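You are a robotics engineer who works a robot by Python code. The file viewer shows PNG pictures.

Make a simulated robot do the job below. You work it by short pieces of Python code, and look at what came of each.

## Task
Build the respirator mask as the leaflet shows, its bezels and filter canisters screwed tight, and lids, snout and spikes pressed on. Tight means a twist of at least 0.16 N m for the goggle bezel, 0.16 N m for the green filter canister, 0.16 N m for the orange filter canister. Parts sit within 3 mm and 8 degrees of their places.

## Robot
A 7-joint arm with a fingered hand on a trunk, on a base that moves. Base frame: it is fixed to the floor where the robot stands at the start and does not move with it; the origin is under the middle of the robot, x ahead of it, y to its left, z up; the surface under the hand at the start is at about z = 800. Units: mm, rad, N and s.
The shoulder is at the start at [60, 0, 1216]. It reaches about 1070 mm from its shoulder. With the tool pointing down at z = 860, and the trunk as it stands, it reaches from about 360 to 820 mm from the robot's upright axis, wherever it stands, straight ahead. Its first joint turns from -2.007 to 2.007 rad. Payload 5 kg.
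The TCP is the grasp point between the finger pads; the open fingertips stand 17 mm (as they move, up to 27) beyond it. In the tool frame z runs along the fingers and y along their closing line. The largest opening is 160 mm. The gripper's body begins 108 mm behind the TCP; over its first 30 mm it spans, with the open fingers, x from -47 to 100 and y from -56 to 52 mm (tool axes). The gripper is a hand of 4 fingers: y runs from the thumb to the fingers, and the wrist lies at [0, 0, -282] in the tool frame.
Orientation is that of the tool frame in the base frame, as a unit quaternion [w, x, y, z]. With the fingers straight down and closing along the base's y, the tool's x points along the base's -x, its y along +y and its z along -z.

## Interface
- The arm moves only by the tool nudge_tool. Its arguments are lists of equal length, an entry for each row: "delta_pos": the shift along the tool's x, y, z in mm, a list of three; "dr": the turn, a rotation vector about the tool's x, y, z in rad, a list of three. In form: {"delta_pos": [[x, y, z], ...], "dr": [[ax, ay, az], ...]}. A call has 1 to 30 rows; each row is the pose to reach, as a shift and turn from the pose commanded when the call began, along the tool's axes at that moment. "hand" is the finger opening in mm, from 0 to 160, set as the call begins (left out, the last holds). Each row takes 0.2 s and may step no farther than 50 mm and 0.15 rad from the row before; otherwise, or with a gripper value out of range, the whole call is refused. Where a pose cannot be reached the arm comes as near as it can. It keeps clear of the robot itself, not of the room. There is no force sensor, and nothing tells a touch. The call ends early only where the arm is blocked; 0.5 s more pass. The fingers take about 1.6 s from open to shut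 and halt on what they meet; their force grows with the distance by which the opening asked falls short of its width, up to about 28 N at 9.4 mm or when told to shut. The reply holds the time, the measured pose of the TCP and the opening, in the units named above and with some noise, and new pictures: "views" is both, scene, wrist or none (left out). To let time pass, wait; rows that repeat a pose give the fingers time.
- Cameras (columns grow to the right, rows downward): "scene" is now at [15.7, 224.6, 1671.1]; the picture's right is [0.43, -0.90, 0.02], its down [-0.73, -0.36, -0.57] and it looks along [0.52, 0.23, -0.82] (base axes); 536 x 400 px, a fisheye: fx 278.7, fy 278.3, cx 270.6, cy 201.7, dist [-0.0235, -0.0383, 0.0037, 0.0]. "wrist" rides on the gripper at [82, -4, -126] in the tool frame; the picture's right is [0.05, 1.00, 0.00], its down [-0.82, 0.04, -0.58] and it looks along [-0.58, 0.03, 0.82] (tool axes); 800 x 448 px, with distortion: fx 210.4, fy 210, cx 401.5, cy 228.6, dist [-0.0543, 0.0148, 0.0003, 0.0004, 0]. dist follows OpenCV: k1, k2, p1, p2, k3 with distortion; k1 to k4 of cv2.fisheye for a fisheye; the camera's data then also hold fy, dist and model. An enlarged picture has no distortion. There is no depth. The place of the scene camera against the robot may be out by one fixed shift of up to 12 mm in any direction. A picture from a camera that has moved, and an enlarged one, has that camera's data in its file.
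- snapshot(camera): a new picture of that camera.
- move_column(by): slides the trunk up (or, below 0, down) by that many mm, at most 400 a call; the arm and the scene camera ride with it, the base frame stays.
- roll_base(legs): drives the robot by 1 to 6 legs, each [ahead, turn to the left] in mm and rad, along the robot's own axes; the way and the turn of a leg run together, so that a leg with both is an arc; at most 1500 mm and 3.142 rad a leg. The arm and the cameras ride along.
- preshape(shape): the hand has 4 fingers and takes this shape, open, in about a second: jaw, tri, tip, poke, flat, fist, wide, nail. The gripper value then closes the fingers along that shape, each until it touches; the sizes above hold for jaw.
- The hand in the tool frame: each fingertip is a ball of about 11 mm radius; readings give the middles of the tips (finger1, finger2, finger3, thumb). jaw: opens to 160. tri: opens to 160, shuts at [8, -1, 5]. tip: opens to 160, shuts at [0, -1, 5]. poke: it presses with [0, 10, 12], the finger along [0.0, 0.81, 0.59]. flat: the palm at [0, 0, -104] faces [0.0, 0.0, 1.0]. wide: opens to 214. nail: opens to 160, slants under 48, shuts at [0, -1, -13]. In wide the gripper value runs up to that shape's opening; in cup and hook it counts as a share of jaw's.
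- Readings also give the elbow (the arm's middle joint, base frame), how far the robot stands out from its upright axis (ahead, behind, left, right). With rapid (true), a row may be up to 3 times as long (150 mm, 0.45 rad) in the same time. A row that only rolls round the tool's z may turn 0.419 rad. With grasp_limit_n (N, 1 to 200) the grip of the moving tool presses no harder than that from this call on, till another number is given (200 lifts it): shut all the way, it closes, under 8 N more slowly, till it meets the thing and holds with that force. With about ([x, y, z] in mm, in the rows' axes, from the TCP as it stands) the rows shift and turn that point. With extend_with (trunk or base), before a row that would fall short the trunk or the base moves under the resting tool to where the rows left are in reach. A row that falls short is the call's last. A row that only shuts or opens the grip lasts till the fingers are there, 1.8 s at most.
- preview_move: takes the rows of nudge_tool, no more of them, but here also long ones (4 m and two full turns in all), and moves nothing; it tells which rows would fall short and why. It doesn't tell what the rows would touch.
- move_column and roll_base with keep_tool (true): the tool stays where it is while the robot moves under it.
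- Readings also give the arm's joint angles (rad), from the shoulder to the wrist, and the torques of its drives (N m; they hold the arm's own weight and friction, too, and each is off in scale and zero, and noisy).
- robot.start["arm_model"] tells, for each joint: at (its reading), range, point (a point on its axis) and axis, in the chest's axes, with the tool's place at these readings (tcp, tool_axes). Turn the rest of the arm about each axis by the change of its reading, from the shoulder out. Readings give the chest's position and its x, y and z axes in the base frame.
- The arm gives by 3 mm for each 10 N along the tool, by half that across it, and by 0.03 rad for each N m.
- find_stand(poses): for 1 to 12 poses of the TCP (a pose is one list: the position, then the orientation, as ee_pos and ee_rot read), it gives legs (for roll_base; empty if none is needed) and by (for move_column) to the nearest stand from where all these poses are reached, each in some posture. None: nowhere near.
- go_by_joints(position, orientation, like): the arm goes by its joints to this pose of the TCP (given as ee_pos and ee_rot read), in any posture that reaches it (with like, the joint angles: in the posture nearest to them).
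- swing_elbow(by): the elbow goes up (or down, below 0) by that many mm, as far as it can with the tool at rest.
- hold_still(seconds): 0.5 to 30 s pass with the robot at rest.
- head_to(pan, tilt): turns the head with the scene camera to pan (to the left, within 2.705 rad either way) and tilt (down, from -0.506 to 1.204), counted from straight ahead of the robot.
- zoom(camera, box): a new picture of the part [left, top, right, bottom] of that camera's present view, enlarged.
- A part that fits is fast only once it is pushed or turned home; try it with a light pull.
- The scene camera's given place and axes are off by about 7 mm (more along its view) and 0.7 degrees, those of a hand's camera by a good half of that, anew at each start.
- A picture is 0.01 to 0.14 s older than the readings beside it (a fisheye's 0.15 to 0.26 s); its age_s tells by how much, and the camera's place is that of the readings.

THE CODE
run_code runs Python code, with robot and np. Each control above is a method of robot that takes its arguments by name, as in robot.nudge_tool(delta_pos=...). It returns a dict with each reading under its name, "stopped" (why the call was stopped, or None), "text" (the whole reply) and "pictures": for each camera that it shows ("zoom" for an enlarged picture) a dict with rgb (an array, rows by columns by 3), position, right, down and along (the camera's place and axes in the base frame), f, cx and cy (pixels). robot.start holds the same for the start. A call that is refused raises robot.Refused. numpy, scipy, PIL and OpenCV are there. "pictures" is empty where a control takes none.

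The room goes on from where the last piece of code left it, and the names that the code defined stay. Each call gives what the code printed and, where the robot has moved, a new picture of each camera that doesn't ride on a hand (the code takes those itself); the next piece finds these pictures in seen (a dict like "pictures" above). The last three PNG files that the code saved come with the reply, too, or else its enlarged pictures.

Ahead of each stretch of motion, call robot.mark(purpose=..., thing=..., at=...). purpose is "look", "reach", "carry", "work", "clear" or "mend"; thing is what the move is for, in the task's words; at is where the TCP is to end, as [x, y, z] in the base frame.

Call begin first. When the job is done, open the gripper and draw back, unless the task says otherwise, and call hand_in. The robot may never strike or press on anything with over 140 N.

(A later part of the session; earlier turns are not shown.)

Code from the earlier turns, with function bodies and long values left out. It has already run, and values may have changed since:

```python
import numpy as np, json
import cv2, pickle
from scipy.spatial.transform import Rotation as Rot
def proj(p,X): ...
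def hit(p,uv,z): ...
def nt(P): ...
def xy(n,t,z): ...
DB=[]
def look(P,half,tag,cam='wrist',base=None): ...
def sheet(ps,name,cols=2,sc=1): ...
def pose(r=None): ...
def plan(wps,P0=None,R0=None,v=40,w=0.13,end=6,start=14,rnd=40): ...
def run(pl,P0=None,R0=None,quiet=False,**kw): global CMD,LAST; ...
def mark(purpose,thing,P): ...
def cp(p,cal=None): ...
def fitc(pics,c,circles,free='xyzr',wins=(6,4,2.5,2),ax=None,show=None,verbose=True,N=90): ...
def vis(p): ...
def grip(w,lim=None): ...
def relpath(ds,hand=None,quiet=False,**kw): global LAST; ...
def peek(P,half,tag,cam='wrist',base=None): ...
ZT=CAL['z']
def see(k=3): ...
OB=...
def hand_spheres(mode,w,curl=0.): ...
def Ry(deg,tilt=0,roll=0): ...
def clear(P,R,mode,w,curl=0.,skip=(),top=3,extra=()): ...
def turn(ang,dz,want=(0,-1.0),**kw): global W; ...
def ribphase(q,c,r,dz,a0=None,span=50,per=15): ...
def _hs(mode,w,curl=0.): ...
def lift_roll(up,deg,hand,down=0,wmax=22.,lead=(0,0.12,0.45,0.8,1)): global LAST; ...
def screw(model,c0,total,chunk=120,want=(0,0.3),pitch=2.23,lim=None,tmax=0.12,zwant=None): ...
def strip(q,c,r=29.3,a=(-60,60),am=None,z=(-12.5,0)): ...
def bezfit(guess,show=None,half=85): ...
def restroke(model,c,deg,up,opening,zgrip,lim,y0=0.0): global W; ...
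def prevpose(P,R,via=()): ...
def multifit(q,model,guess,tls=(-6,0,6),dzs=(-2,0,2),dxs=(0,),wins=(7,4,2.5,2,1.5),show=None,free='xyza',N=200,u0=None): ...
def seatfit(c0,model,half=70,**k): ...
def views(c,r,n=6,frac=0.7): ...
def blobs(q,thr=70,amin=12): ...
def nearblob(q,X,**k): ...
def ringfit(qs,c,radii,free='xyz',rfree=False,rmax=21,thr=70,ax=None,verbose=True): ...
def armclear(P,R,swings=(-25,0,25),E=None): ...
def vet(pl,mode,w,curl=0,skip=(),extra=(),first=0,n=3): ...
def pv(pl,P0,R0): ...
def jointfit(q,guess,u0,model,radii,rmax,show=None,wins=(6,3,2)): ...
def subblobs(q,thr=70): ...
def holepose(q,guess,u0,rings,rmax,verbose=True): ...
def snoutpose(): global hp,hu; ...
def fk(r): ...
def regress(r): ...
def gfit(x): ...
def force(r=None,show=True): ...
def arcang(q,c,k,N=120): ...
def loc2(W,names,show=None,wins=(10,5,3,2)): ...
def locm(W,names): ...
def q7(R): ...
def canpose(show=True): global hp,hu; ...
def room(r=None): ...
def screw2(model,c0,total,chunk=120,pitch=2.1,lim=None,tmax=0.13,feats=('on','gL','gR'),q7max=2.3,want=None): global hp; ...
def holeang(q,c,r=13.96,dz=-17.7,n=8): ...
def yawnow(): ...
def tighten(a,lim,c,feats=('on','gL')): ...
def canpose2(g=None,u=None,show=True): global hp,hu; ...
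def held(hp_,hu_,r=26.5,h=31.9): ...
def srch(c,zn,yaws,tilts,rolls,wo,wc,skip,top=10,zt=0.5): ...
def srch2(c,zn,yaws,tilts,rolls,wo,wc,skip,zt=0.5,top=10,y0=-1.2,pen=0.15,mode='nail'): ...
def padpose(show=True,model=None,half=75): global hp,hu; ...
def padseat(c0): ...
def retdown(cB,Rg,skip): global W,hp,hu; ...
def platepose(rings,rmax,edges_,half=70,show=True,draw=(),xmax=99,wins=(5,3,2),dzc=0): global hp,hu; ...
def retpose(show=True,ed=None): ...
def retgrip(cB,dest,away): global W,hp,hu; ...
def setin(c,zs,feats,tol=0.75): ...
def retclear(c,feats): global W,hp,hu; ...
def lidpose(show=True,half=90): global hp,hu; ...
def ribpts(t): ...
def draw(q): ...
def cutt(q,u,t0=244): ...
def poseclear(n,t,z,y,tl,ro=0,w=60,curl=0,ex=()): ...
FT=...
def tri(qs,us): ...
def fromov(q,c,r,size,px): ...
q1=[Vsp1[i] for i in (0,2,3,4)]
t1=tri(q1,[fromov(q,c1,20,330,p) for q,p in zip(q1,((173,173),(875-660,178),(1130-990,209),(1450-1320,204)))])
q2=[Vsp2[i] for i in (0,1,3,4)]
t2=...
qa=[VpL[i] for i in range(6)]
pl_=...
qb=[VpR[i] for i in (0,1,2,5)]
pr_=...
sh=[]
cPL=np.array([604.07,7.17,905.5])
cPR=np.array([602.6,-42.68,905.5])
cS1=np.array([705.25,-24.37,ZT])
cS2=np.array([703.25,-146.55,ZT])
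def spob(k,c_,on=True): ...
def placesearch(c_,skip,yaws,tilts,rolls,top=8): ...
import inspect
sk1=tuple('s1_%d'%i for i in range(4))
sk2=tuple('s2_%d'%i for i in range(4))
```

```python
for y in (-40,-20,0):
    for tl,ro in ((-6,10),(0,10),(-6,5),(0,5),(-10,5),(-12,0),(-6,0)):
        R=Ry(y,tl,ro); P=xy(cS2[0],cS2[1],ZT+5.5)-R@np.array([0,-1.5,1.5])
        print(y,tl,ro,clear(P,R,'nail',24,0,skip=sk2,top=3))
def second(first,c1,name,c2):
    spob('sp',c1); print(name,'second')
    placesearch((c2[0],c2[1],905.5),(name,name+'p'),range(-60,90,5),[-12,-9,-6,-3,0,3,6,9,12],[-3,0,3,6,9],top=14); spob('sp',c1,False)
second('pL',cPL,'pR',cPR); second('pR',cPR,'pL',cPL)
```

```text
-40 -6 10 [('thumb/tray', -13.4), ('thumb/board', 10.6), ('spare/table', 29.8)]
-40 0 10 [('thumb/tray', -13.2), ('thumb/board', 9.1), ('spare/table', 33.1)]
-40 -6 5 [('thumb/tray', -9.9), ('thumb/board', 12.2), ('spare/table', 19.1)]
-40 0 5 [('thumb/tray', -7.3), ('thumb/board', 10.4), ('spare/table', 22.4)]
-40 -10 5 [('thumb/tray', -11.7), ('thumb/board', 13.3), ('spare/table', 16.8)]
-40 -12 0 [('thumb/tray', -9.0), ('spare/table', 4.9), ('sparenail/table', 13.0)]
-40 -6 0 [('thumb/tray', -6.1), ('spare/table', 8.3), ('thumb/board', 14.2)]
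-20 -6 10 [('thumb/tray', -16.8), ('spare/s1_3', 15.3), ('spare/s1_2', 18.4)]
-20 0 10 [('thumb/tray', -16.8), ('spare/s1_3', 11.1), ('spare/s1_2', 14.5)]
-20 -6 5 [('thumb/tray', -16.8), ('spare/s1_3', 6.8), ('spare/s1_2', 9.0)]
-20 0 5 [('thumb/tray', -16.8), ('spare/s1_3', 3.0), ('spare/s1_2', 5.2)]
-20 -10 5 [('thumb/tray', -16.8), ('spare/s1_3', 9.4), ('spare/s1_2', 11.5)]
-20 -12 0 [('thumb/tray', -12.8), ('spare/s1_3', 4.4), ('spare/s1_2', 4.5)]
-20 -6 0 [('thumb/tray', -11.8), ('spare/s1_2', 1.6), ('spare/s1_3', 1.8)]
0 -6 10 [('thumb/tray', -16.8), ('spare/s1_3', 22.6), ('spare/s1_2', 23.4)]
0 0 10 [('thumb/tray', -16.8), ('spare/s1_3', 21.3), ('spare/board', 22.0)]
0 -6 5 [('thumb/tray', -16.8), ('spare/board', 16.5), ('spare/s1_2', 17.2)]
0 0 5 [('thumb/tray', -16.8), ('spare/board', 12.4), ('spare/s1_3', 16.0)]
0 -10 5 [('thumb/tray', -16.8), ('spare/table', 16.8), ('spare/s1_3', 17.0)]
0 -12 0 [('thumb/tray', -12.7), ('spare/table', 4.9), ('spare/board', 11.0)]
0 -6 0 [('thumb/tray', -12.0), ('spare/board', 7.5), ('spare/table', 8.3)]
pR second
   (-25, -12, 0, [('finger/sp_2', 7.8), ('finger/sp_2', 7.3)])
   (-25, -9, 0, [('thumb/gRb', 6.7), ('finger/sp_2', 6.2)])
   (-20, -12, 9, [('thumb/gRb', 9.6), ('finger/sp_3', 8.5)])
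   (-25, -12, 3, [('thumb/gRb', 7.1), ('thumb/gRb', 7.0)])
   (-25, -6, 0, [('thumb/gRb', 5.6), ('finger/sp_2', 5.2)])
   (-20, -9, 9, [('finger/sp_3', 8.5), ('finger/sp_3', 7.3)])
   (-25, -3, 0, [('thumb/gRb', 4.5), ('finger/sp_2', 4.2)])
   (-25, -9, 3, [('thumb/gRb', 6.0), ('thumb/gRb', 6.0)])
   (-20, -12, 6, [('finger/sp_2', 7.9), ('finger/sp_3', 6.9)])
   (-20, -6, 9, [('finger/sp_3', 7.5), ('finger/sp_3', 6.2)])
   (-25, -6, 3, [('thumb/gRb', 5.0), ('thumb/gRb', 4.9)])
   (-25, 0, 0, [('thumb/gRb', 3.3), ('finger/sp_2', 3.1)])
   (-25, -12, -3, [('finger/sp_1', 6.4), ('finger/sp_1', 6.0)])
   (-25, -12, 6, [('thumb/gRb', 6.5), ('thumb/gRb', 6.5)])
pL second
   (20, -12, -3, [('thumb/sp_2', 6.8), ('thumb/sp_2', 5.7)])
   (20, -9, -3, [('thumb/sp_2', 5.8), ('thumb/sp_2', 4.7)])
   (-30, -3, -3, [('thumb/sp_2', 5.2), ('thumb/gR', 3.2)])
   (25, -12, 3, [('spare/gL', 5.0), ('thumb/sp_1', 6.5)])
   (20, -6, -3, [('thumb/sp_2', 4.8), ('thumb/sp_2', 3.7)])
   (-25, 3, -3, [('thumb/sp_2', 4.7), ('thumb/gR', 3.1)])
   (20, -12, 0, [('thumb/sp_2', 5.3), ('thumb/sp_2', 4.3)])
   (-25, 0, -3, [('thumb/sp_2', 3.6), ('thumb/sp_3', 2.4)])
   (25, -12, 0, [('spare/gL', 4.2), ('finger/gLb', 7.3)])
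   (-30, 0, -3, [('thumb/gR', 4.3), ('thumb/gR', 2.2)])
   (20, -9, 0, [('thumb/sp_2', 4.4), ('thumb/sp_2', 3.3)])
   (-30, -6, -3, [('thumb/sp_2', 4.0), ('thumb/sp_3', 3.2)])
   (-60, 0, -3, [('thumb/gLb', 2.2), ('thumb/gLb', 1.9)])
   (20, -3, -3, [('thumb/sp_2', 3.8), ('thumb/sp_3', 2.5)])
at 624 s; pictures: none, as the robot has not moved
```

```python
print('S2'); srch2(cS2,ZT+5.5,range(-200,160,10),[0,-3,3,-6,6],[0,-3,3],24,8,sk2,zt=1.5,top=24,y0=-1.5)
print('S1'); srch2(cS1,ZT+5.5,range(-45,0,5),[-6,-9,-12],[0,3,9],24,8,sk1+sk2,zt=1.5,top=14,y0=-1.5,pen=0.05)
```

```text
S2
(-50, 3, 0, [('thumb/tray', 5.0), ('thumb/board', 7.1), ('thumb/tray', 13.5), ('thumb/tray', 20.3)])
(-50, 0, -3, [('spare/table', 4.9), ('thumb/tray', 9.3), ('thumb/tray', 14.5), ('thumb/tray', 20.9)])
(-50, 6, 0, [('thumb/board', 4.2), ('thumb/board', 6.3), ('thumb/tray', 14.8), ('thumb/tray', 21.1)])
(-50, 0, 0, [('thumb/tray', 3.3), ('thumb/tray', 7.0), ('thumb/tray', 12.0), ('thumb/tray', 19.5)])
(-60, 0, -3, [('thumb/board', 3.9), ('thumb/board', 6.7), ('thumb/board', 16.8), ('thumb/tray', 25.7)])
(-60, -3, -3, [('spare/table', 3.3), ('thumb/board', 7.1), ('thumb/board', 17.1), ('thumb/tray', 24.7)])
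(-60, 3, -3, [('spare/table', 3.3), ('thumb/board', 6.2), ('thumb/board', 16.5), ('thumb/tray', 26.8)])
(-50, -3, -3, [('spare/table', 3.3), ('thumb/tray', 7.5), ('thumb/tray', 13.1), ('thumb/tray', 20.0)])
(-50, 3, -3, [('spare/table', 3.3), ('thumb/board', 8.9), ('thumb/tray', 15.9), ('thumb/tray', 21.8)])
(-70, 0, -3, [('thumb/board', 2.5), ('thumb/board', 5.0), ('thumb/board', 15.7), ('thumb/board', 31.0)])
(-60, -6, 0, [('thumb/board', 2.4), ('thumb/board', 5.4), ('thumb/tray', 14.6), ('thumb/tray', 22.1)])
(-70, -3, -3, [('thumb/board', 2.6), ('thumb/board', 5.2), ('thumb/board', 15.8), ('thumb/tray', 30.1)])
(-60, -3, 0, [('thumb/board', 1.9), ('thumb/board', 4.9), ('thumb/board', 14.9), ('thumb/tray', 23.4)])
(-80, 0, -3, [('thumb/board', 2.1), ('thumb/board', 4.0), ('thumb/board', 15.1), ('thumb/board', 30.5)])
(-60, 0, 0, [('thumb/board', 1.4), ('thumb/board', 4.5), ('thumb/board', 14.6), ('thumb/tray', 24.6)])
(-90, 0, -3, [('thumb/board', 2.0), ('thumb/board', 3.7), ('thumb/board', 14.8), ('spare/tray', 20.1)])
(-70, 3, -3, [('thumb/board', 2.4), ('thumb/board', 4.7), ('thumb/board', 15.5), ('thumb/board', 30.8)])
(-50, 3, 3, [('thumb/tray', 2.4), ('thumb/tray', 5.1), ('thumb/tray', 10.5), ('thumb/tray', 18.1)])
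(-50, -3, 0, [('thumb/tray', 1.6), ('thumb/tray', 5.2), ('thumb/tray', 10.6), ('thumb/tray', 18.4)])
(-80, -3, -3, [('thumb/board', 2.1), ('thumb/board', 4.1), ('thumb/board', 15.1), ('thumb/board', 30.6)])
(-100, 0, -3, [('spare/tray', 1.6), ('spare/tray', 2.4), ('spare/tray', 3.3), ('spare/tray', 4.8)])
(-50, 6, 3, [('thumb/board', 2.5), ('thumb/board', 4.6), ('thumb/tray', 11.8), ('thumb/tray', 19.1)])
(-100, 3, -3, [('thumb/board', 2.0), ('spare/tray', 3.4), ('spare/tray', 4.5), ('spare/tray', 5.4)])
(-90, -3, -3, [('thumb/board', 2.0), ('thumb/board', 3.6), ('thumb/board', 14.8), ('spare/tray', 18.7)])
S1
(-25, -6, 3, [('thumb/board', 14.7), ('thumb/board', 17.6), ('thumb/board', 23.9), ('thumb/board', 35.5)])
(-20, -6, 3, [('spare/table', 14.8), ('thumb/board', 20.6), ('thumb/board', 26.4), ('thumb/board', 37.5)])
(-15, -6, 3, [('spare/table', 14.8), ('thumb/board', 23.8), ('thumb/board', 29.2), ('spare/board', 34.7)])
(-10, -6, 3, [('spare/table', 14.8), ('spare/board', 24.6), ('spare/board', 24.5), ('spare/board', 27.8)])
(-5, -6, 3, [('spare/table', 14.8), ('spare/board', 15.1), ('spare/board', 16.6), ('spare/board', 21.8)])
(-20, -6, 9, [('thumb/board', 15.7), ('thumb/board', 18.3), ('thumb/board', 23.2), ('thumb/board', 33.7)])
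(-15, -6, 9, [('thumb/board', 19.7), ('thumb/board', 21.7), ('thumb/board', 26.2), ('thumb/board', 36.1)])
(-10, -6, 9, [('thumb/board', 23.8), ('thumb/board', 25.2), ('thumb/board', 29.3), ('spare/board', 35.7)])
(-5, -6, 9, [('spare/table', 27.7), ('spare/board', 23.2), ('spare/board', 25.1), ('spare/board', 30.7)])
(-20, -9, 9, [('thumb/board', 16.5), ('thumb/board', 19.1), ('thumb/board', 23.8), ('thumb/board', 34.1)])
(-15, -9, 9, [('thumb/board', 20.5), ('thumb/board', 22.5), ('thumb/board', 26.9), ('thumb/board', 36.6)])
(-10, -9, 9, [('thumb/board', 24.6), ('thumb/board', 26.0), ('thumb/board', 30.1), ('spare/board', 37.3)])
(-5, -9, 9, [('spare/table', 25.9), ('spare/board', 25.4), ('spare/board', 27.0), ('spare/board', 32.4)])
(-20, -12, 9, [('thumb/board', 17.2), ('thumb/board', 19.9), ('thumb/board', 24.5), ('thumb/board', 34.6)])
at 624 s; pictures: none, as the robot has not moved
```

```python
print('S2'); srch2(cS2,ZT+5.8,range(-58,-42,2),[0,2,4,6],[-2,-1,0,1],20,8,sk2,zt=1.5,top=10,y0=-1.5,pen=0.05)
print('pL'); placesearch((cPL[0],cPL[1],905.5),('pL','pLp'),list(range(-24,-8,2))+list(range(10,22,2)),[2,4],[-1,0],top=10)
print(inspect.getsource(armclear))
import dis
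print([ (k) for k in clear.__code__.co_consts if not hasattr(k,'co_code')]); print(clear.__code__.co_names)
p=robot.snapshot(camera='scene')['pictures']['scene']
z=look(xy(690,-170,845),45,'sc_sp',cam='scene',base=p); DB.pop()
from PIL import Image
Image.fromarray(z['rgb']).save('a.png')
```

```text
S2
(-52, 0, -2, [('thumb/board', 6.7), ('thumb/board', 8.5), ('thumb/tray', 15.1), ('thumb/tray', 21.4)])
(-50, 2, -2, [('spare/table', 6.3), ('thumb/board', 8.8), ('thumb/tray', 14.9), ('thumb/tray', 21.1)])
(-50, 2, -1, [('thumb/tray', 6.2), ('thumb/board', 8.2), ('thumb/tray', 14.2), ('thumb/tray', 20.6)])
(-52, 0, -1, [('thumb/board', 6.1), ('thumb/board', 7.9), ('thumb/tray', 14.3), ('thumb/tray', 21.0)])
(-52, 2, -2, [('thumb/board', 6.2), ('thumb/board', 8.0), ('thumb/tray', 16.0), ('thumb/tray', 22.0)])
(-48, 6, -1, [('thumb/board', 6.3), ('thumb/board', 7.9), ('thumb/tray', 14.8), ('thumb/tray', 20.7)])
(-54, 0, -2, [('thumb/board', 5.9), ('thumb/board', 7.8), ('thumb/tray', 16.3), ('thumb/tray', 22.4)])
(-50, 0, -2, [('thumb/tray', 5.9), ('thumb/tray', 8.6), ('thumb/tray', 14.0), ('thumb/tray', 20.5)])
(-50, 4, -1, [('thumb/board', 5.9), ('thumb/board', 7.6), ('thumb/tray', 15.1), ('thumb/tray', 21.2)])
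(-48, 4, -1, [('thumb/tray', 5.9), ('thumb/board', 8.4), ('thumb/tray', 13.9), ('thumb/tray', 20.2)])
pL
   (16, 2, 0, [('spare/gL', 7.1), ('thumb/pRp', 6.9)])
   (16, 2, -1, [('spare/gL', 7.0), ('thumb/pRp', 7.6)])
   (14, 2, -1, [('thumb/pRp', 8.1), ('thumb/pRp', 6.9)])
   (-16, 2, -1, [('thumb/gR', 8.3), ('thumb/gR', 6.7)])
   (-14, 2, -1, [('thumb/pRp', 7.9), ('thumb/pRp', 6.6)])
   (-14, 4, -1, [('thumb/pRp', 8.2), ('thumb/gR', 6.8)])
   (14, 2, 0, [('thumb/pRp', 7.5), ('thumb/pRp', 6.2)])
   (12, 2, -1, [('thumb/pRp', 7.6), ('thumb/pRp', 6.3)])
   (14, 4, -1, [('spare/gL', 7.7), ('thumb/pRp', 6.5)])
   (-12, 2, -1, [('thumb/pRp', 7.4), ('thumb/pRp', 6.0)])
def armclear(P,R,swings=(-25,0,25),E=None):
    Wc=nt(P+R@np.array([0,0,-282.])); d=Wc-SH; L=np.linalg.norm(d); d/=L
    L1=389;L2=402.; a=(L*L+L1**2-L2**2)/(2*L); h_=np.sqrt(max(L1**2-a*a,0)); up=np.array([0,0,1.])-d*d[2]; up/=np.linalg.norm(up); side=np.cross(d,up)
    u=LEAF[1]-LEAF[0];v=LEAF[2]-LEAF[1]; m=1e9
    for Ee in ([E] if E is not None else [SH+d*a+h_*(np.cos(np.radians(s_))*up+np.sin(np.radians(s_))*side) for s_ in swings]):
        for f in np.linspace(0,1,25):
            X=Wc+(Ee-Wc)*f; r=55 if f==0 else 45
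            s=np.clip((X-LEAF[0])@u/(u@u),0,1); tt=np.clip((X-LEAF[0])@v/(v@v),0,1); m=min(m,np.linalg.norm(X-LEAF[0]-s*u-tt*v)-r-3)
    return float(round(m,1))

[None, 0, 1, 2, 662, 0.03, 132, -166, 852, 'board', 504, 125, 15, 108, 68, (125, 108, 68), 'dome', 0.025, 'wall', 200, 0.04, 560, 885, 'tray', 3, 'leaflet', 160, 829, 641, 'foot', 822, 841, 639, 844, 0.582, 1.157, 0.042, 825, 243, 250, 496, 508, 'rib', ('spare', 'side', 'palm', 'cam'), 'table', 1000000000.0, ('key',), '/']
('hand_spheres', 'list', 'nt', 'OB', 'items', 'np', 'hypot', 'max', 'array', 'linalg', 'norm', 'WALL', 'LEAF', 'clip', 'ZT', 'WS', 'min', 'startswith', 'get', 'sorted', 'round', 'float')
at 624 s; pictures: a.png
```

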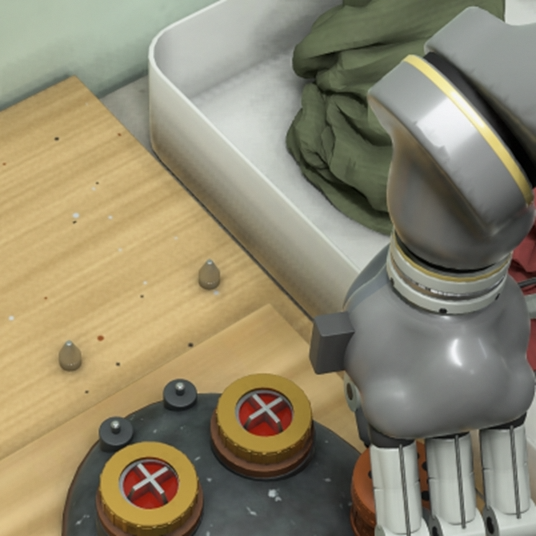

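```python
P0,R0=pose(); print(nt(P0),yawnow())
mark('clear','orange lid',P0+[0,0,45])
r=relpath([(0,0,0),(0,0,0),(0,0,3),(0,0,12),(0,0,28),(0,0,45)],hand=62,grasp_limit_n=200)
force()
W=see(0); loc2(W,FT)
RS2=Ry(-50,2,-1)
def spP(c,R,zn=5.8): return xy(c[0],c[1],c[2]+zn)-R@np.array([0,-1.5,1.5])
PS2=spP(cS2,RS2)
P0,R0=vis(W)
pl=plan([(xy(520,-100,1005),Ry(35)),(xy(640,-130,975),Ry(-30,1,0)),(PS2+[0,0,62],RS2)],P0,R0,v=42,w=0.14)
vet(pl,'nail',62,0); vet(pl,'nail',20,0); pv(pl,P0,R0)
Image.fromarray(W['rgb']).save('a.png')
```

```text
[448.3 -86.3 950.4] 66.10023235554513
t 627.0 ntz [446.5 -86.  996. ] yaw 66.0 zax [ -50.   83. -995.] grip 61.9 tips [[30.7, 125.1, -15.0], [-0.7, 40.5, -0.7], [-31.2, 124.4, -15.0], [-0.2, -44.4, -3.2]] 
   q [1.742, 0.963, 1.084, 2.192, -1.428, 1.065, -2.929] tau [-1.7, -22.2, 10.45, -2.97, 0.03, 0.32, -0.07] trunk [-925.0, 65.0] stopped None
   force on world [-0.7, -0.2, 1.5] twist -0.02
vis ntz [446.2 -85.  996.7] yaw 66.1 zax [ -50.   81. -995.]
loc2 [('gL', 59), ('gL', 46), ('gR', 8), ('gR', 15)] inl 0.92 shift [ 0.4 -0.8 -0.2] [-0.2 -0.2  0.2]
vis ntz [446.6 -85.8 996.5] yaw 66.1 zax [ -49.   81. -995.]
18 rows [(('thumb/tray', 28.6), 17), (('thumbnail/olidon', 29.6), 0), (('thumbnail/tray', 30.7), 16)] arm/leaflet 262.6
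18 rows [(('thumbnail/olidon', 35.7), 0), (('thumbnail/olidon', 37.4), 1), (('thumb/tray', 39.1), 17)] arm/leaflet 262.6
every row is in reach
at 627 s; pictures: scene, a.png
```

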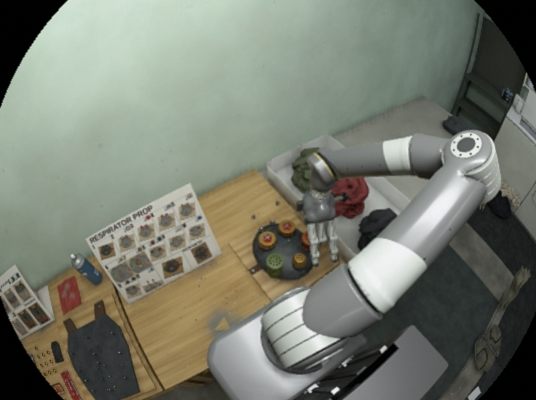

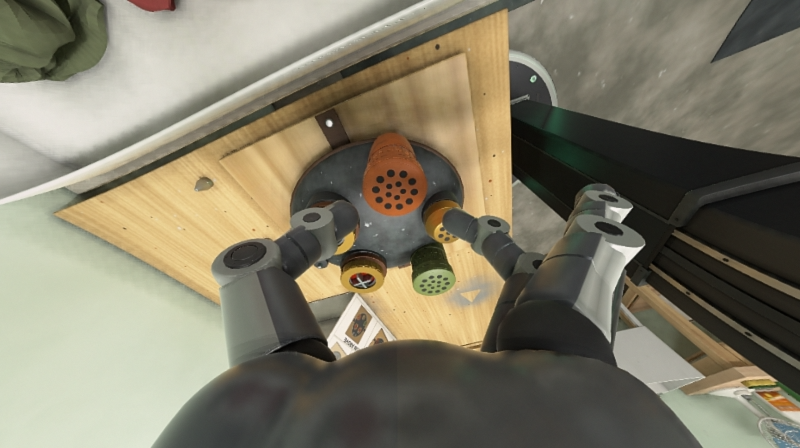

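```python
ims=[]
ns=np.linspace(560,800,25)
rim=np.array([xy(n_,-200-0.04*(n_-560),885) for n_ in ns])
z=peek(xy(650,-205,870),130,W['tag'],base=W); zq=cp(z)
im=z['rgb'].copy()
for u in proj(zq,rim): cv2.circle(im,(int(u[0]),int(u[1])),2,(255,0,0),-1)
u=proj(zq,xy(cS2[0],cS2[1],ZT+23.6))[0]; cv2.circle(im,(int(u[0]),int(u[1])),2,(0,255,255),-1)
Image.fromarray(im).save('a.png')
p=robot.snapshot(camera='scene')['pictures']['scene']
z2=look(xy(690,-190,860),45,'sc_sp',cam='scene',base=p); DB.pop(); zq2=cp(z2)
im=z2['rgb'].copy()
for u in proj(zq2,rim): cv2.circle(im,(int(u[0]),int(u[1])),2,(255,0,0),-1)
for c_ in (cS1,cS2):
    u=proj(zq2,xy(c_[0],c_[1],ZT+23.6))[0]; cv2.circle(im,(int(u[0]),int(u[1])),2,(0,255,255),-1)
Image.fromarray(im).save('b.png')
```

```text
at 627 s; pictures: a.png, b.png
```

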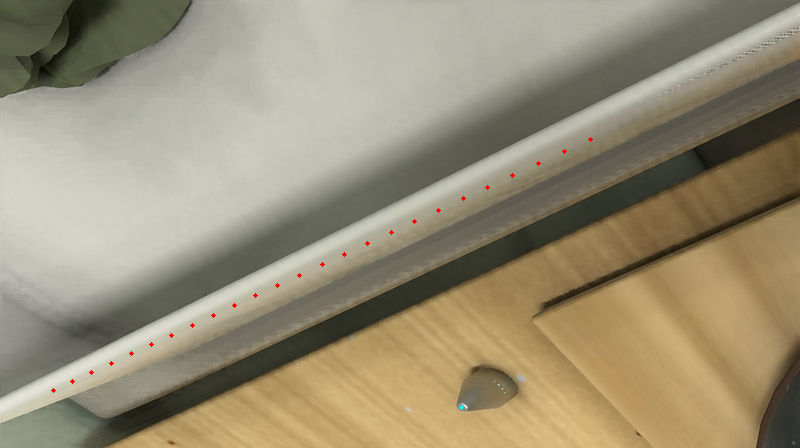

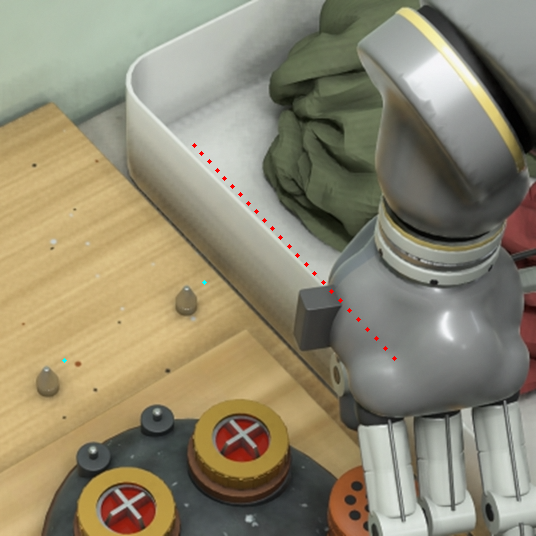

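```python
zrim1=z; WA=W
THING='spike'
mark('reach','spike',PS2)
r=run(pl,P0,R0,hand=20)
W=see(3)
Image.fromarray(W['rgb']).save('a.png')
z=peek(xy(cS2[0],cS2[1],ZT+12),60,W['tag'],base=W); sh=[]
SPM=[dict(r=1.8,dz=0,pol=0),dict(r=8.15,dz=-14.85,arc='near',w=70),dict(r=8.1,dz=-23.2,arc='near',w=70)]
c,_,_=fitc([cp(z)],(cS2[0],cS2[1],ZT+23.6),SPM,free='xy',wins=(8,5,3,2),show=sh)
Image.fromarray(sh[0]).save('b.png')
z=peek(xy(650,-205,870),170,W['tag'],base=W); zq=cp(z); zrim2=z
im=z['rgb'].copy()
for u in proj(zq,rim): cv2.circle(im,(int(u[0]),int(u[1])),2,(255,0,0),-1)
Image.fromarray(im).save('c.png')
```

```text
t 630.9 ntz [ 704.3 -144.8  909.7] yaw -50.3 zax [   3.  -33. -999.] grip 18.5 tips [[30.4, 123.4, -14.7], [0.2, 21.1, -10.6], [-30.0, 125.1, -15.5], [-0.6, -23.5, -13.8]] 
   q [1.087, 1.269, 0.845, 1.435, -1.419, 1.1, -0.923] tau [-0.73, -33.7, 11.65, -4.09, -0.1, -0.18, -0.01] trunk [-925.0, 65.0] stopped None
loc 17 specks, good 17 shift [-0.5  0.8 -0.5] [ 0.4 -0.  -0.2] sd [0.07, 0.08, 0.08]
vis ntz [ 705.8 -143.4  908.3] yaw -50.3 zax [   5.  -33. -999.]
centre [703.37, -146.75, 862.18] r,dz [(1.8, 0.0), (8.15, -14.85), (8.1, -23.2)]  n 131 inl 0.63 mad 0.57
at 631 s; pictures: scene, a.png, b.png, c.png
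```

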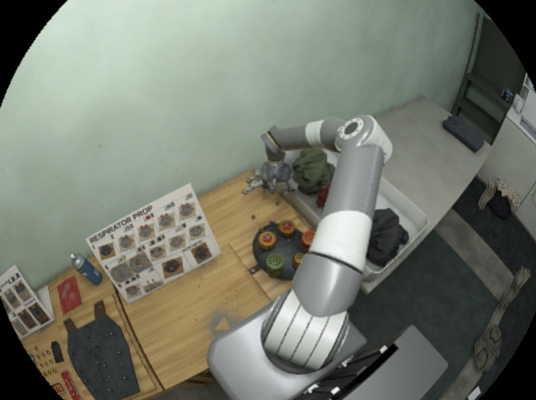

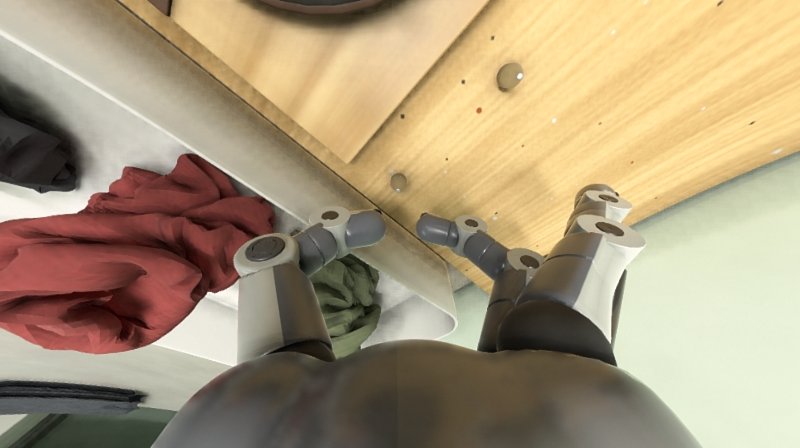

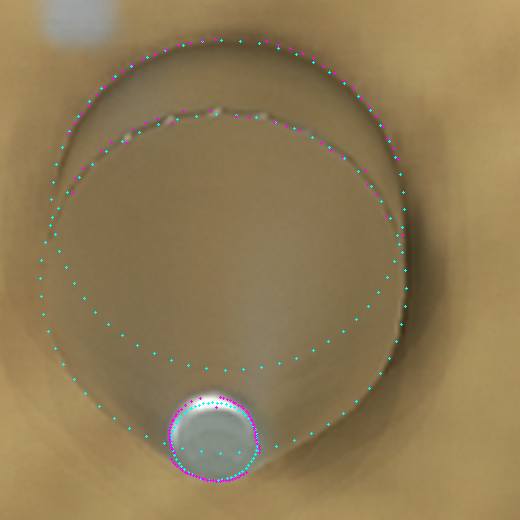

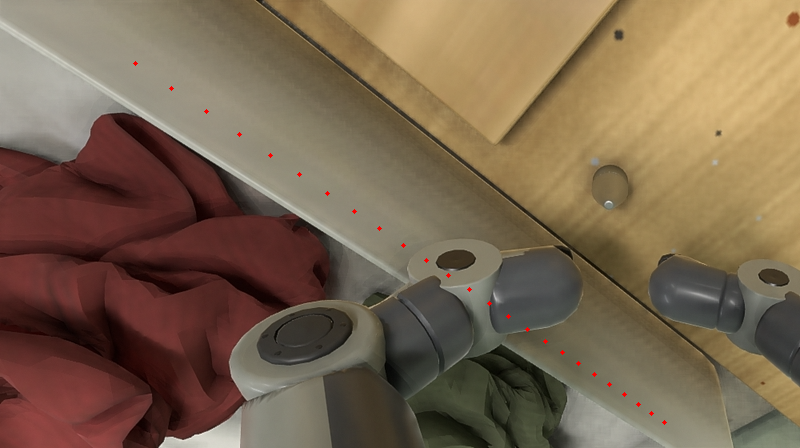

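```python
def plane(q,us):
    q=cp(q); d=np.array([(u[0]-q['cx'])/q['f']*np.array(q['right'])+(u[1]-q['cy'])/q['f']*np.array(q['down'])+np.array(q['along']) for u in us]); d=np.array([nt(x) for x in d]); n_=np.cross(d[0],d[-1]); n_/=np.linalg.norm(n_); return n_,nt(q['position'])
def inter(A,B,n_):
    M=np.array([A[0][1:],B[0][1:]]); b=np.array([A[0]@A[1]-A[0][0]*n_,B[0]@B[1]-B[0][0]*n_]); return np.linalg.solve(M,b)
Image.fromarray(zrim1['rgb']).save('a.png'); Image.fromarray(zrim2['rgb']).save('b.png')
B=plane(zrim2,[(0,45),(410,300)]); print(B)
for us in ([(0,392),(800,0)],[(0,423),(800,36)],[(100,396),(800,66)]):
    A=plane(zrim1,us); print(A,[inter(A,B,n_).round(1) for n_ in (560,630,700)])
g=zrim1['rgb'].astype(float).mean(2)
for x in (50,300,600): print(x,[(y,int(g[y,x])) for y in range(int(392-0.49*x)-12,int(392-0.49*x)+75,3) if y<448])
```

```text
(array([-0. , -0.7,  0.7]), array([ 647.2,  -77.4, 1036.9]))
(array([ 0. ,  1. , -0.1]), array([ 423.2, -175.6, 1122. ])) [array([-205.4,  902.7]), array([-207.7,  902.9]), array([-210.1,  903. ])]
(array([ 0. ,  1. , -0.1]), array([ 423.2, -175.6, 1122. ])) [array([-198.2,  910. ]), array([-200.4,  910.4]), array([-202.6,  910.7])]
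(array([ 0. ,  1. , -0.1]), array([ 423.2, -175.6, 1122. ])) [array([-192.7,  915.7]), array([-195. ,  915.9]), array([-197.4,  916. ])]
50 [(355, 109), (358, 107), (361, 106), (364, 109), (367, 110), (370, 112), (373, 158), (376, 197), (379, 214), (382, 221), (385, 218), (388, 209), (391, 198), (394, 190), (397, 188), (400, 189), (403, 187), (406, 120), (409, 117), (412, 127), (415, 130), (418, 127), (421, 128), (424, 132), (427, 134), (430, 134), (433, 138), (436, 135), (439, 136)]
300 [(233, 98), (236, 97), (239, 98), (242, 96), (245, 96), (248, 94), (251, 165), (254, 190), (257, 199), (260, 203), (263, 198), (266, 185), (269, 178), (272, 174), (275, 172), (278, 170), (281, 165), (284, 157), (287, 147), (290, 135), (293, 131), (296, 128), (299, 102), (302, 103), (305, 104), (308, 110), (311, 109), (314, 109), (317, 110)]
600 [(86, 93), (89, 93), (92, 91), (95, 92), (98, 91), (101, 141), (104, 169), (107, 183), (110, 186), (113, 187), (116, 177), (119, 165), (122, 154), (125, 146), (128, 142), (131, 138), (134, 133), (137, 126), (140, 126), (143, 115), (146, 113), (149, 111), (152, 103), (155, 87), (158, 86), (161, 86), (164, 91), (167, 92), (170, 91)]
at 631 s; pictures: a.png, b.png
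```

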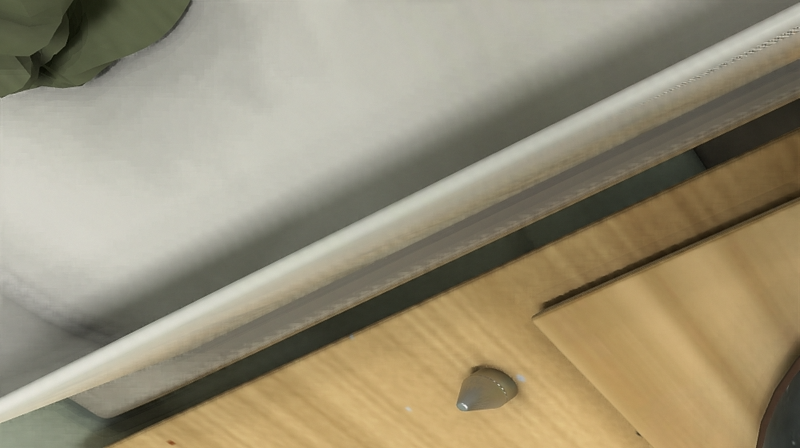

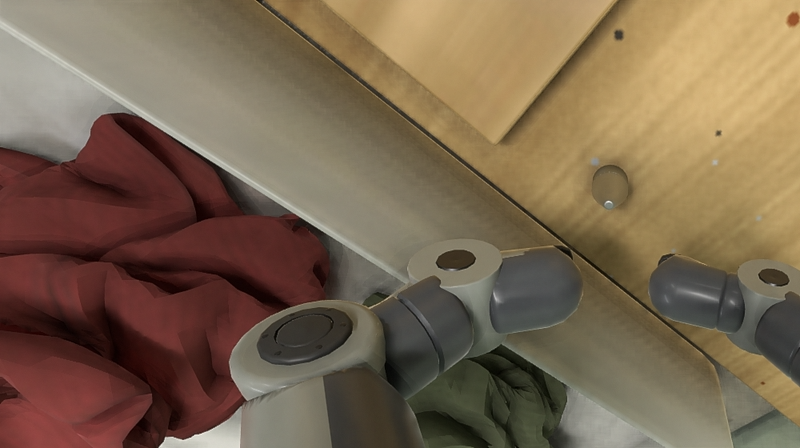

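```python
hs=hand_spheres('nail',20,0)
for s_ in hs:
    if s_[0].startswith(('thumb','finger','palm')): print(s_[0],np.round(s_[1],1),s_[2])
```

```text
thumb [  0.  -22.5 -12.6] 12.3
thumb [  0.  -30.1 -15.6] 13.366666666666667
thumb [  0.  -37.6 -18.5] 14.433333333333334
thumb [  0.  -45.2 -21.5] 15.5
thumb [  0.  -45.2 -21.5] 15.5
thumb [  0.  -52.1 -33. ] 16.166666666666668
thumb [  0.  -59.1 -44.5] 16.833333333333332
thumb [  0. -66. -56.] 17.5
thumb [  0. -66. -56.] 17.5
thumb [  0.  -56.7 -70.7] 17.666666666666668
thumb [  0.  -47.3 -85.3] 17.833333333333336
thumb [   0.  -38. -100.] 18.0
thumbnail [  0.  -16.4   1.4] 2.0
finger [  0.   20.3 -12. ] 10.5
finger [  0.   27.7 -15.1] 11.5
finger [  0.   35.2 -18.3] 12.5
finger [  0.   42.6 -21.4] 13.5
finger [  0.   42.6 -21.4] 13.5
finger [  0.   48.7 -32.6] 14.000000000000002
finger [  0.   54.7 -43.8] 14.5
finger [  0.   60.8 -55. ] 15.0
finger [  0.   60.8 -55. ] 15.0
finger [  0.   53.2 -70. ] 15.000000000000002
finger [  0.   45.6 -85. ] 15.0
finger [   0.   38. -100.] 15.0
fingernail [ 0.  15.5 -0.2] 2.0
palm [ -25.  -30. -122.] 27
palm [ -25.  -30. -145.] 27
palm [ -25.    0. -122.] 27
palm [ -25.    0. -145.] 27
palm [ -25.   30. -122.] 27
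palm [ -25.   30. -145.] 27
palm [  25.  -30. -122.] 27
palm [  25.  -30. -145.] 27
palm [  25.    0. -122.] 27
palm [  25.    0. -145.] 27
palm [  25.   30. -122.] 27
palm [  25.   30. -145.] 27
at 631 s; pictures: none, as the robot has not moved
```

```python
q=cp(zrim2)
for u in [(497,142),(612,0),(322,0)]: print(nt(hit(q,np.array([u],float),852)[0]))
def cyl(y,z,r,hw):
    a=np.linspace(0,6.283,24,endpoint=False); return np.concatenate([np.c_[np.full(24,x),y+r*np.cos(a),z+r*np.sin(a)] for x in (-hw,0,hw)])
def sph(c,r):
    g=np.random.RandomState(0).randn(300,3); return np.array(c)+r*g/np.linalg.norm(g,axis=1)[:,None]
TH_=np.concatenate([cyl(-66,-56,15.5,15),cyl(-45.2,-21.5,12.5,12.5),cyl(-55.6,-38.7,13,13)]+[sph(np.array([0,-22.5,-12.6])*(1-f)+f*np.array([0,-45.2,-21.5]),12) for f in np.linspace(0,1,6)])
def boxd(X,lo,hi): return np.linalg.norm(np.maximum(0,np.maximum(np.array(lo)-X,X-np.array(hi))),axis=1).min()
def tight(P,R):
    X=np.array([nt(x) for x in P+TH_@R.T])
    tr=np.hypot(np.maximum(0,X[:,1]-(-203.5-0.035*(X[:,0]-630))),np.maximum(0,X[:,2]-904)).min()
    Y=X.copy(); Y[:,0]-=0.03*(Y[:,1]+166); bd=boxd(Y,(300,-167,800),(BN,200,852))
    sp=min(nt(P+R@np.array([x,124.5,-15]))[2]-11-ZT for x in(-30,30))
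    return round(tr,1),round(bd,1),round(sp,1)
BN=nt(hit(q,np.array([(497.,142)]),852)[0])[0]
cS2=np.array([703.33,-146.68,ZT])
for y in (-54,-58,-62,-66):
    for tl,ro in ((0,-2),(3,-2),(3,-1),(6,-1),(6,0),(9,0)):
        R=Ry(y,tl,ro); print(y,tl,ro,tight(spP(cS2,R,6.2),R))
placesearch((cPL[0],cPL[1],905.9),('pL','pLp'),list(range(-24,-8,2))+list(range(10,22,2)),[3,6],[-2,-1],top=12)
```

```text
[ 655.1 -160.4  852. ]
[656.3 -93.2 852. ]
[ 583.9 -159.9  852. ]
-54 0 -2 (np.float64(0.0), np.float64(6.2), np.float64(7.3))
-54 3 -2 (np.float64(2.1), np.float64(5.4), np.float64(5.7))
-54 3 -1 (np.float64(1.4), np.float64(4.7), np.float64(7.9))
-54 6 -1 (np.float64(3.8), np.float64(3.9), np.float64(6.3))
-54 6 0 (np.float64(3.1), np.float64(3.2), np.float64(8.5))
-54 9 0 (np.float64(5.3), np.float64(2.5), np.float64(6.8))
-58 0 -2 (np.float64(3.5), np.float64(5.7), np.float64(7.3))
-58 3 -2 (np.float64(6.0), np.float64(4.9), np.float64(5.7))
-58 3 -1 (np.float64(5.3), np.float64(4.1), np.float64(7.9))
-58 6 -1 (np.float64(7.8), np.float64(3.4), np.float64(6.3))
-58 6 0 (np.float64(7.2), np.float64(2.6), np.float64(8.5))
-58 9 0 (np.float64(9.6), np.float64(1.8), np.float64(6.8))
-62 0 -2 (np.float64(7.5), np.float64(5.4), np.float64(7.3))
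-62 3 -2 (np.float64(10.1), np.float64(4.7), np.float64(5.7))
-62 3 -1 (np.float64(9.6), np.float64(3.9), np.float64(7.9))
-62 6 -1 (np.float64(12.1), np.float64(3.2), np.float64(6.3))
-62 6 0 (np.float64(11.5), np.float64(2.3), np.float64(8.5))
-62 9 0 (np.float64(14.0), np.float64(1.6), np.float64(6.8))
-66 0 -2 (np.float64(11.7), np.float64(5.3), np.float64(7.3))
-66 3 -2 (np.float64(14.5), np.float64(4.7), np.float64(5.7))
-66 3 -1 (np.float64(14.0), np.float64(3.9), np.float64(7.9))
-66 6 -1 (np.float64(16.7), np.float64(3.2), np.float64(6.3))
-66 6 0 (np.float64(16.1), np.float64(2.3), np.float64(8.5))
-66 9 0 (np.float64(18.7), np.float64(1.6), np.float64(6.8))
   (-14, 3, -2, [('thumb/pRp', 9.1), ('thumb/pRp', 7.9)])
   (14, 3, -2, [('spare/gL', 8.6), ('thumb/pRp', 7.8)])
   (-14, 3, -1, [('thumb/pRp', 8.4), ('thumb/pRp', 7.1)])
   (-12, 3, -2, [('thumb/pRp', 8.6), ('thumb/pRp', 7.3)])
   (12, 3, -2, [('thumb/pRp', 8.5), ('thumb/pRp', 7.3)])
   (14, 3, -1, [('thumb/pRp', 8.3), ('thumb/pRp', 7.1)])
   (-16, 3, -2, [('thumb/gR', 8.7), ('thumb/gR', 7.1)])
   (-12, 6, -2, [('thumb/pRp', 9.0), ('thumb/pRp', 7.7)])
   (-10, 3, -2, [('thumb/pRp', 8.2), ('thumb/pRp', 6.8)])
   (10, 3, -2, [('thumb/pRp', 8.1), ('thumb/pRp', 6.8)])
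   (16, 3, -1, [('spare/gL', 6.6), ('thumb/pRp', 7.8)])
   (-12, 3, -1, [('thumb/pRp', 7.9), ('thumb/pRp', 6.5)])
at 631 s; pictures: none, as the robot has not moved
```

```python
RS2=Ry(-62,2,-2); PS2=spP(cS2,RS2,6.2)
mark('reach','spike',PS2)
P0,R0=vis(W)
pl=plan([(PS2+[0,0,42],RS2),(PS2+[0,0,9],RS2)],P0,R0,v=16,w=0.1,start=10,end=5)
print([tight(P,R) for P,R in pl])
r=run(pl,P0,R0); force()
W=see(3); P,R=vis(W); print('off',nt(P-PS2),np.degrees(Rot.from_matrix(RS2.T@R).as_rotvec()),tight(P,R))
Image.fromarray(W['rgb']).save('a.png')
z=peek(xy(cS2[0],cS2[1],ZT+12),110,W['tag'],base=W); Image.fromarray(z['rgb']).save('b.png')
```

```text
[(np.float64(23.1), np.float64(59.4), np.float64(64.4)), (np.float64(21.6), np.float64(50.6), np.float64(54.1)), (np.float64(20.8), np.float64(40.0), np.float64(42.0)), (np.float64(15.8), np.float64(26.4), np.float64(28.1)), (np.float64(11.7), np.float64(18.3), np.float64(19.8)), (np.float64(10.2), np.float64(13.8), np.float64(15.2))]
t 632.4 ntz [ 703.8 -147.1  856.1] yaw -61.9 zax [  -6.  -46. -999.] grip 18.5 tips [[30.4, 123.4, -14.7], [0.2, 21.1, -10.6], [-30.0, 125.1, -15.5], [-0.6, -23.5, -13.8]] 
   q [1.044, 1.354, 0.791, 1.374, -1.45, 1.049, -0.689] tau [-0.82, -34.73, 11.14, -3.79, -0.2, -0.15, -0.02] trunk [-925.0, 65.0] stopped None
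   force on world [-0.1, -0.3, 2.1] twist 0.01
loc 10 specks, good 10 shift [-1.2 -0.8 -0.8] [-1.9  0.8  0.8] sd [0.09, 0.07, 0.08]
vis ntz [ 704.7 -146.6  855.4] yaw -61.9 zax [  -9.  -47. -999.]
off [-0.  -0.7  9.2] [-0.3 -0.2 -0.1] (np.float64(9.4), np.float64(13.7), np.float64(15.9))
at 632 s; pictures: scene, a.png, b.png
```

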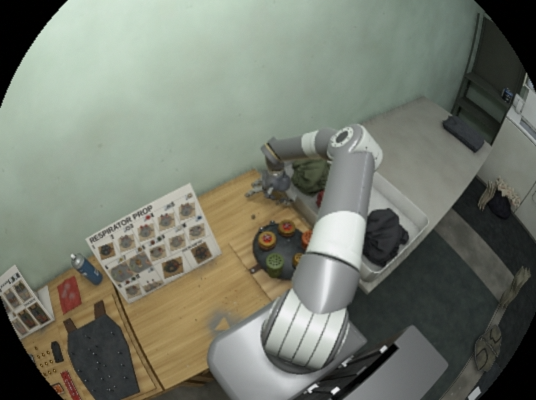

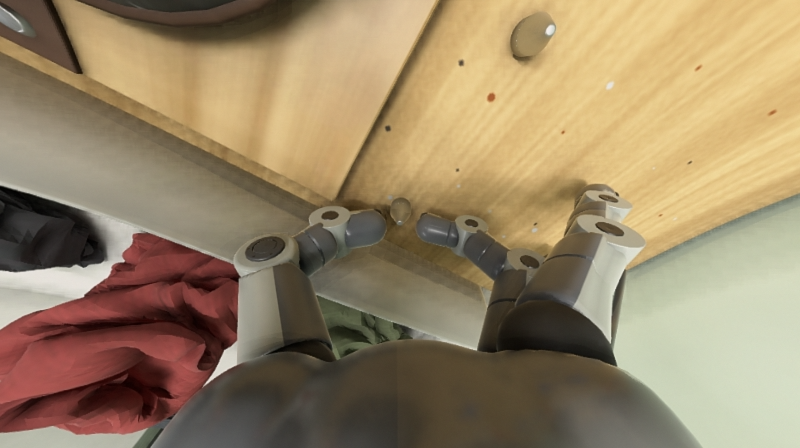

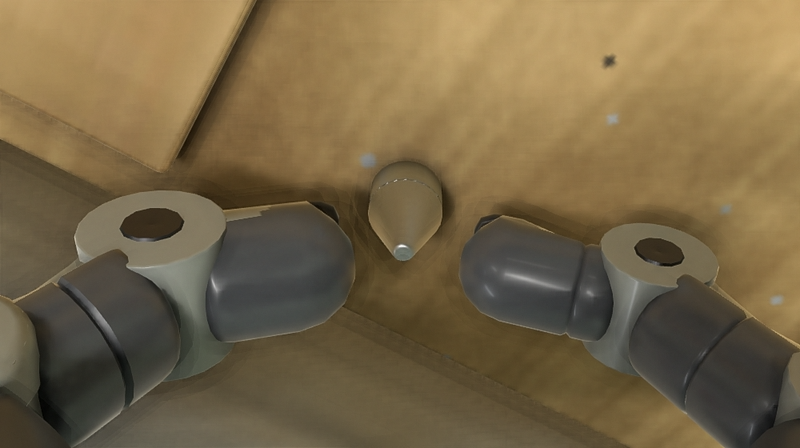

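```python
r=relpath([(0,0.3,-5),(0,0.5,-8.5),(0,0.5,-9.7)]); force()
W=see(3); P,R=vis(W); print('off',nt(P-PS2),R.T@(P-PS2),tight(P,R))
z=peek(xy(cS2[0],cS2[1],ZT+12),70,W['tag'],base=W); Image.fromarray(z['rgb']).save('b.png')
```

```text
t 633.2 ntz [ 703.3 -147.2  847. ] yaw -61.9 zax [  -8.  -48. -999.] grip 18.5 tips [[30.4, 123.4, -14.7], [0.2, 21.1, -10.6], [-30.0, 125.1, -15.5], [-0.6, -23.5, -13.8]] 
   q [1.04, 1.368, 0.782, 1.365, -1.452, 1.035, -0.684] tau [-0.77, -34.35, 10.92, -3.82, -0.23, -0.17, -0.02] trunk [-925.0, 65.0] stopped None
   force on world [-0.0, -0.5, 1.6] twist 0.01
loc 8 specks, good 8 shift [-1.2 -0.6 -0.3] [-0.2  0.1 -1.4] sd [0.11, 0.07, 0.11]
vis ntz [ 703.9 -147.2  846.4] yaw -61.9 zax [  -7.  -48. -999.]
off [-0.8 -1.3  0.2] [-0.8 -1.3 -0.1] (np.float64(7.8), np.float64(4.7), np.float64(7.0))
at 633 s; pictures: scene, b.png
```

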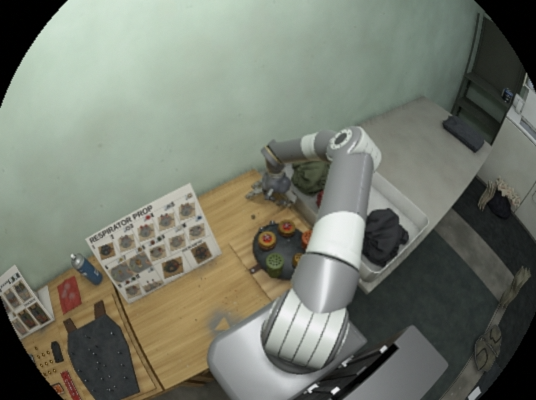

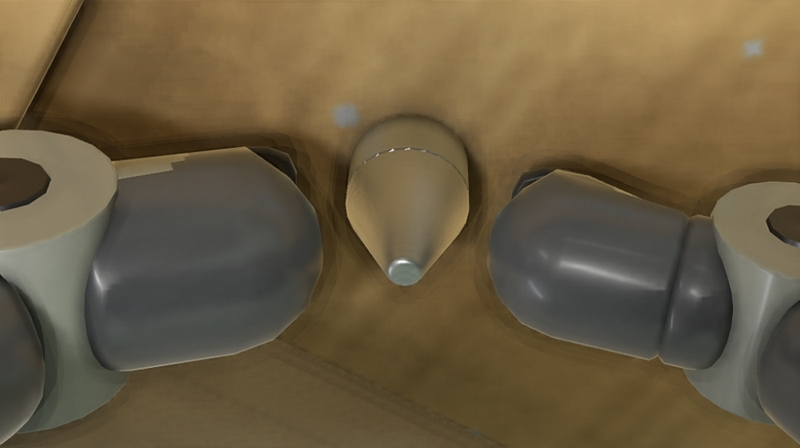

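```python
r=relpath([(0.6,1.0,-1.3)]); 
r=grip(0,6); force()
W=see(3); P,R=vis(W); print('off',nt(P-PS2),R.T@(P-PS2),tight(P,R))
z=peek(xy(cS2[0],cS2[1],ZT+12),70,W['tag'],base=W); Image.fromarray(z['rgb']).save('b.png')
sh=[]; c,_,_=fitc([cp(z)],(cS2[0],cS2[1],ZT+23.6),SPM,free='xy',wins=(8,5,3,2),show=sh); Image.fromarray(sh[0]).save('a.png')
```

```text
t 633.9 ntz [ 703.4 -148.   844.4] yaw -61.9 zax [  -8.  -48. -999.] grip 18.5 tips [[30.4, 123.4, -14.7], [0.2, 21.1, -10.6], [-30.0, 125.1, -15.5], [-0.6, -23.5, -13.8]] 
   q [1.037, 1.372, 0.78, 1.361, -1.454, 1.033, -0.682] tau [-1.45, -33.73, 10.81, -4.37, -0.15, -0.17, -0.11] trunk [-925.0, 65.0] stopped None
t 635.2 ntz [ 704.8 -147.4  845.6] yaw -61.9 zax [  -1.  -46. -999.] grip 9.1 tips [[30.8, 116.3, -8.0], [0.3, 13.9, -12.3], [-30.5, 114.3, -6.5], [0.4, -18.4, -14.1]] 
   q [1.04, 1.372, 0.782, 1.361, -1.452, 1.031, -0.684] tau [0.02, -33.21, 9.32, -3.51, -0.29, 0.26, -0.13] trunk [-925.0, 65.0] stopped None
   force on world [-2.1, -0.9, 0.3] twist -0.09
loc 9 specks, good 9 shift [-0.1 -0.7 -0.3] [-0.2  2.1 -0.2] sd [0.08, 0.07, 0.1]
vis ntz [ 705.  -146.1  844.7] yaw -61.9 zax [  -4.  -47. -999.]
off [ 0.3 -0.1 -1.5] [-0.2  0.3  1.5] (np.float64(8.9), np.float64(3.0), np.float64(5.7))
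centre [704.14, -147.2, 862.18] r,dz [(1.8, 0.0), (8.15, -14.85), (8.1, -23.2)]  n 125 inl 0.62 mad 0.34
at 635 s; pictures: scene, b.png, a.png
```

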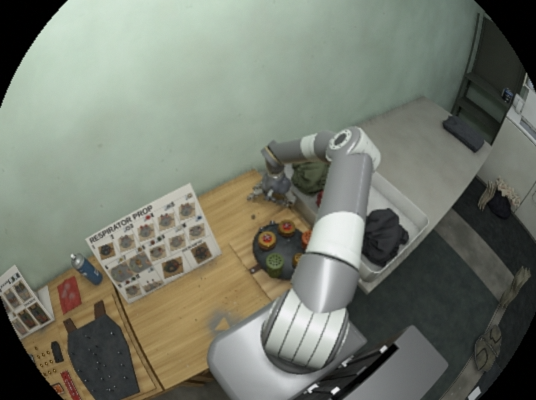

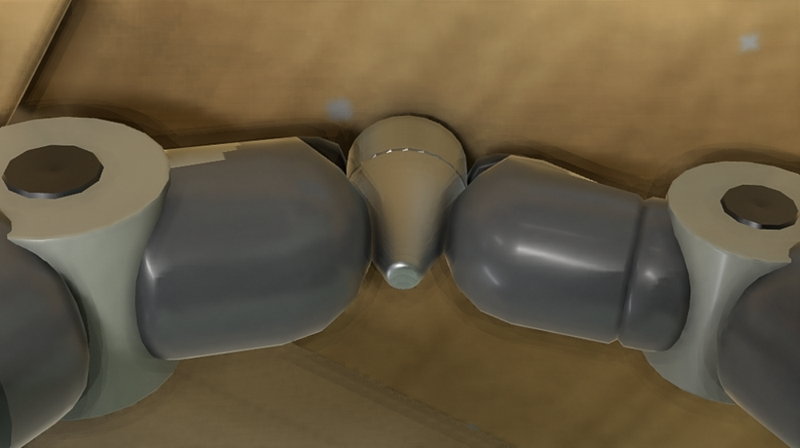

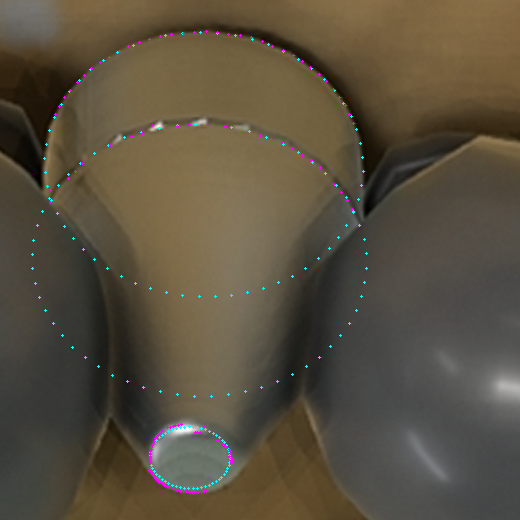

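```python
hp=R.T@(xy(c[0],c[1],ZT)-P); hu=R.T@np.array([0,0,1.]); print(hp,hu); z0=z
mark('carry','spike',xy(cPL[0],cPL[1],912))
r=relpath([(0,0,3),(0,0,9),(0,0,17),(0,1,28),(0,3,42)]); force()
W=see(3); P,R=vis(W)
z=peek(P+R@(hp+12*hu),70,W['tag'],base=W); Image.fromarray(z['rgb']).save('b.png')
def spikepose(W,show=None,free='xyz',wins=(8,5,3,2),upd=True):
    global hp,hu
    P,R=vis(W); z=peek(P+R@(hp+12*hu),60,W['tag'],base=W); tip=nt(P+R@(hp+23.6*hu)); u=nt(R@hu)
    c,_,ax=fitc([cp(z)],tip,[dict(r=1.9,dz=0),dict(r=8.15,dz=-14.85,arc='near',w=55),dict(r=8.1,dz=-23.2,arc='near',w=70)],free=free,wins=wins,ax=u[:2],show=show)
    u2=Rot.from_rotvec(xy(-ax[1],ax[0],0)).apply([0,0,1.]); hu2=R.T@u2; hp2=R.T@(xy(*c)-23.6*u2-P); print('hp',hp2.round(2).tolist(),'hu',hu2.round(3).tolist())
    if upd: hp,hu=hp2,hu2
    return z
sh=[]; spikepose(W,sh,upd=False); spikepose(W,sh,'xya',upd=False); Image.fromarray(np.hstack(sh)).save('a.png')
```

```text
[-0.4 -1.1  6.2] [-0. -0. -1.]
t 636.7 ntz [ 704.2 -143.8  885.9] yaw -62.1 zax [  -8.  -48. -999.] grip 8.5 tips [[29.3, 97.3, 3.4], [0.3, 13.9, -12.3], [-29.5, 98.1, 2.8], [0.4, -18.4, -14.1]] 
   q [1.059, 1.295, 0.813, 1.421, -1.436, 1.077, -0.689] tau [-1.35, -33.91, 11.24, -4.65, -0.09, -0.02, -0.09] trunk [-925.0, 65.0] stopped None
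   force on world [-0.4, -0.0, 2.3] twist -0.03
loc 13 specks, good 13 shift [-0.2  0.6  0.5] [-1.8 -1.9  0.7] sd [0.09, 0.09, 0.07]
vis ntz [ 704.9 -141.8  885.7] yaw -61.9 zax [  -6.  -49. -999.]
centre [703.85, -142.3, 904.1] r,dz [(1.9, 0.0), (8.15, -14.85), (8.1, -23.2)]  n 128 inl 0.73 mad 0.30
hp [0.23, -1.07, 5.22] hu [-0.04, -0.025, -0.999]
centre [704.28, -142.98, 903.2] r,dz [(1.9, 0.0), (8.15, -14.85), (8.1, -23.2)] tilt deg [ 0.8 -0.5] n 134 inl 0.76 mad 0.38
hp [-0.21, -1.12, 6.14] hu [-0.054, -0.02, -0.998]
at 637 s; pictures: scene, b.png, a.png
```

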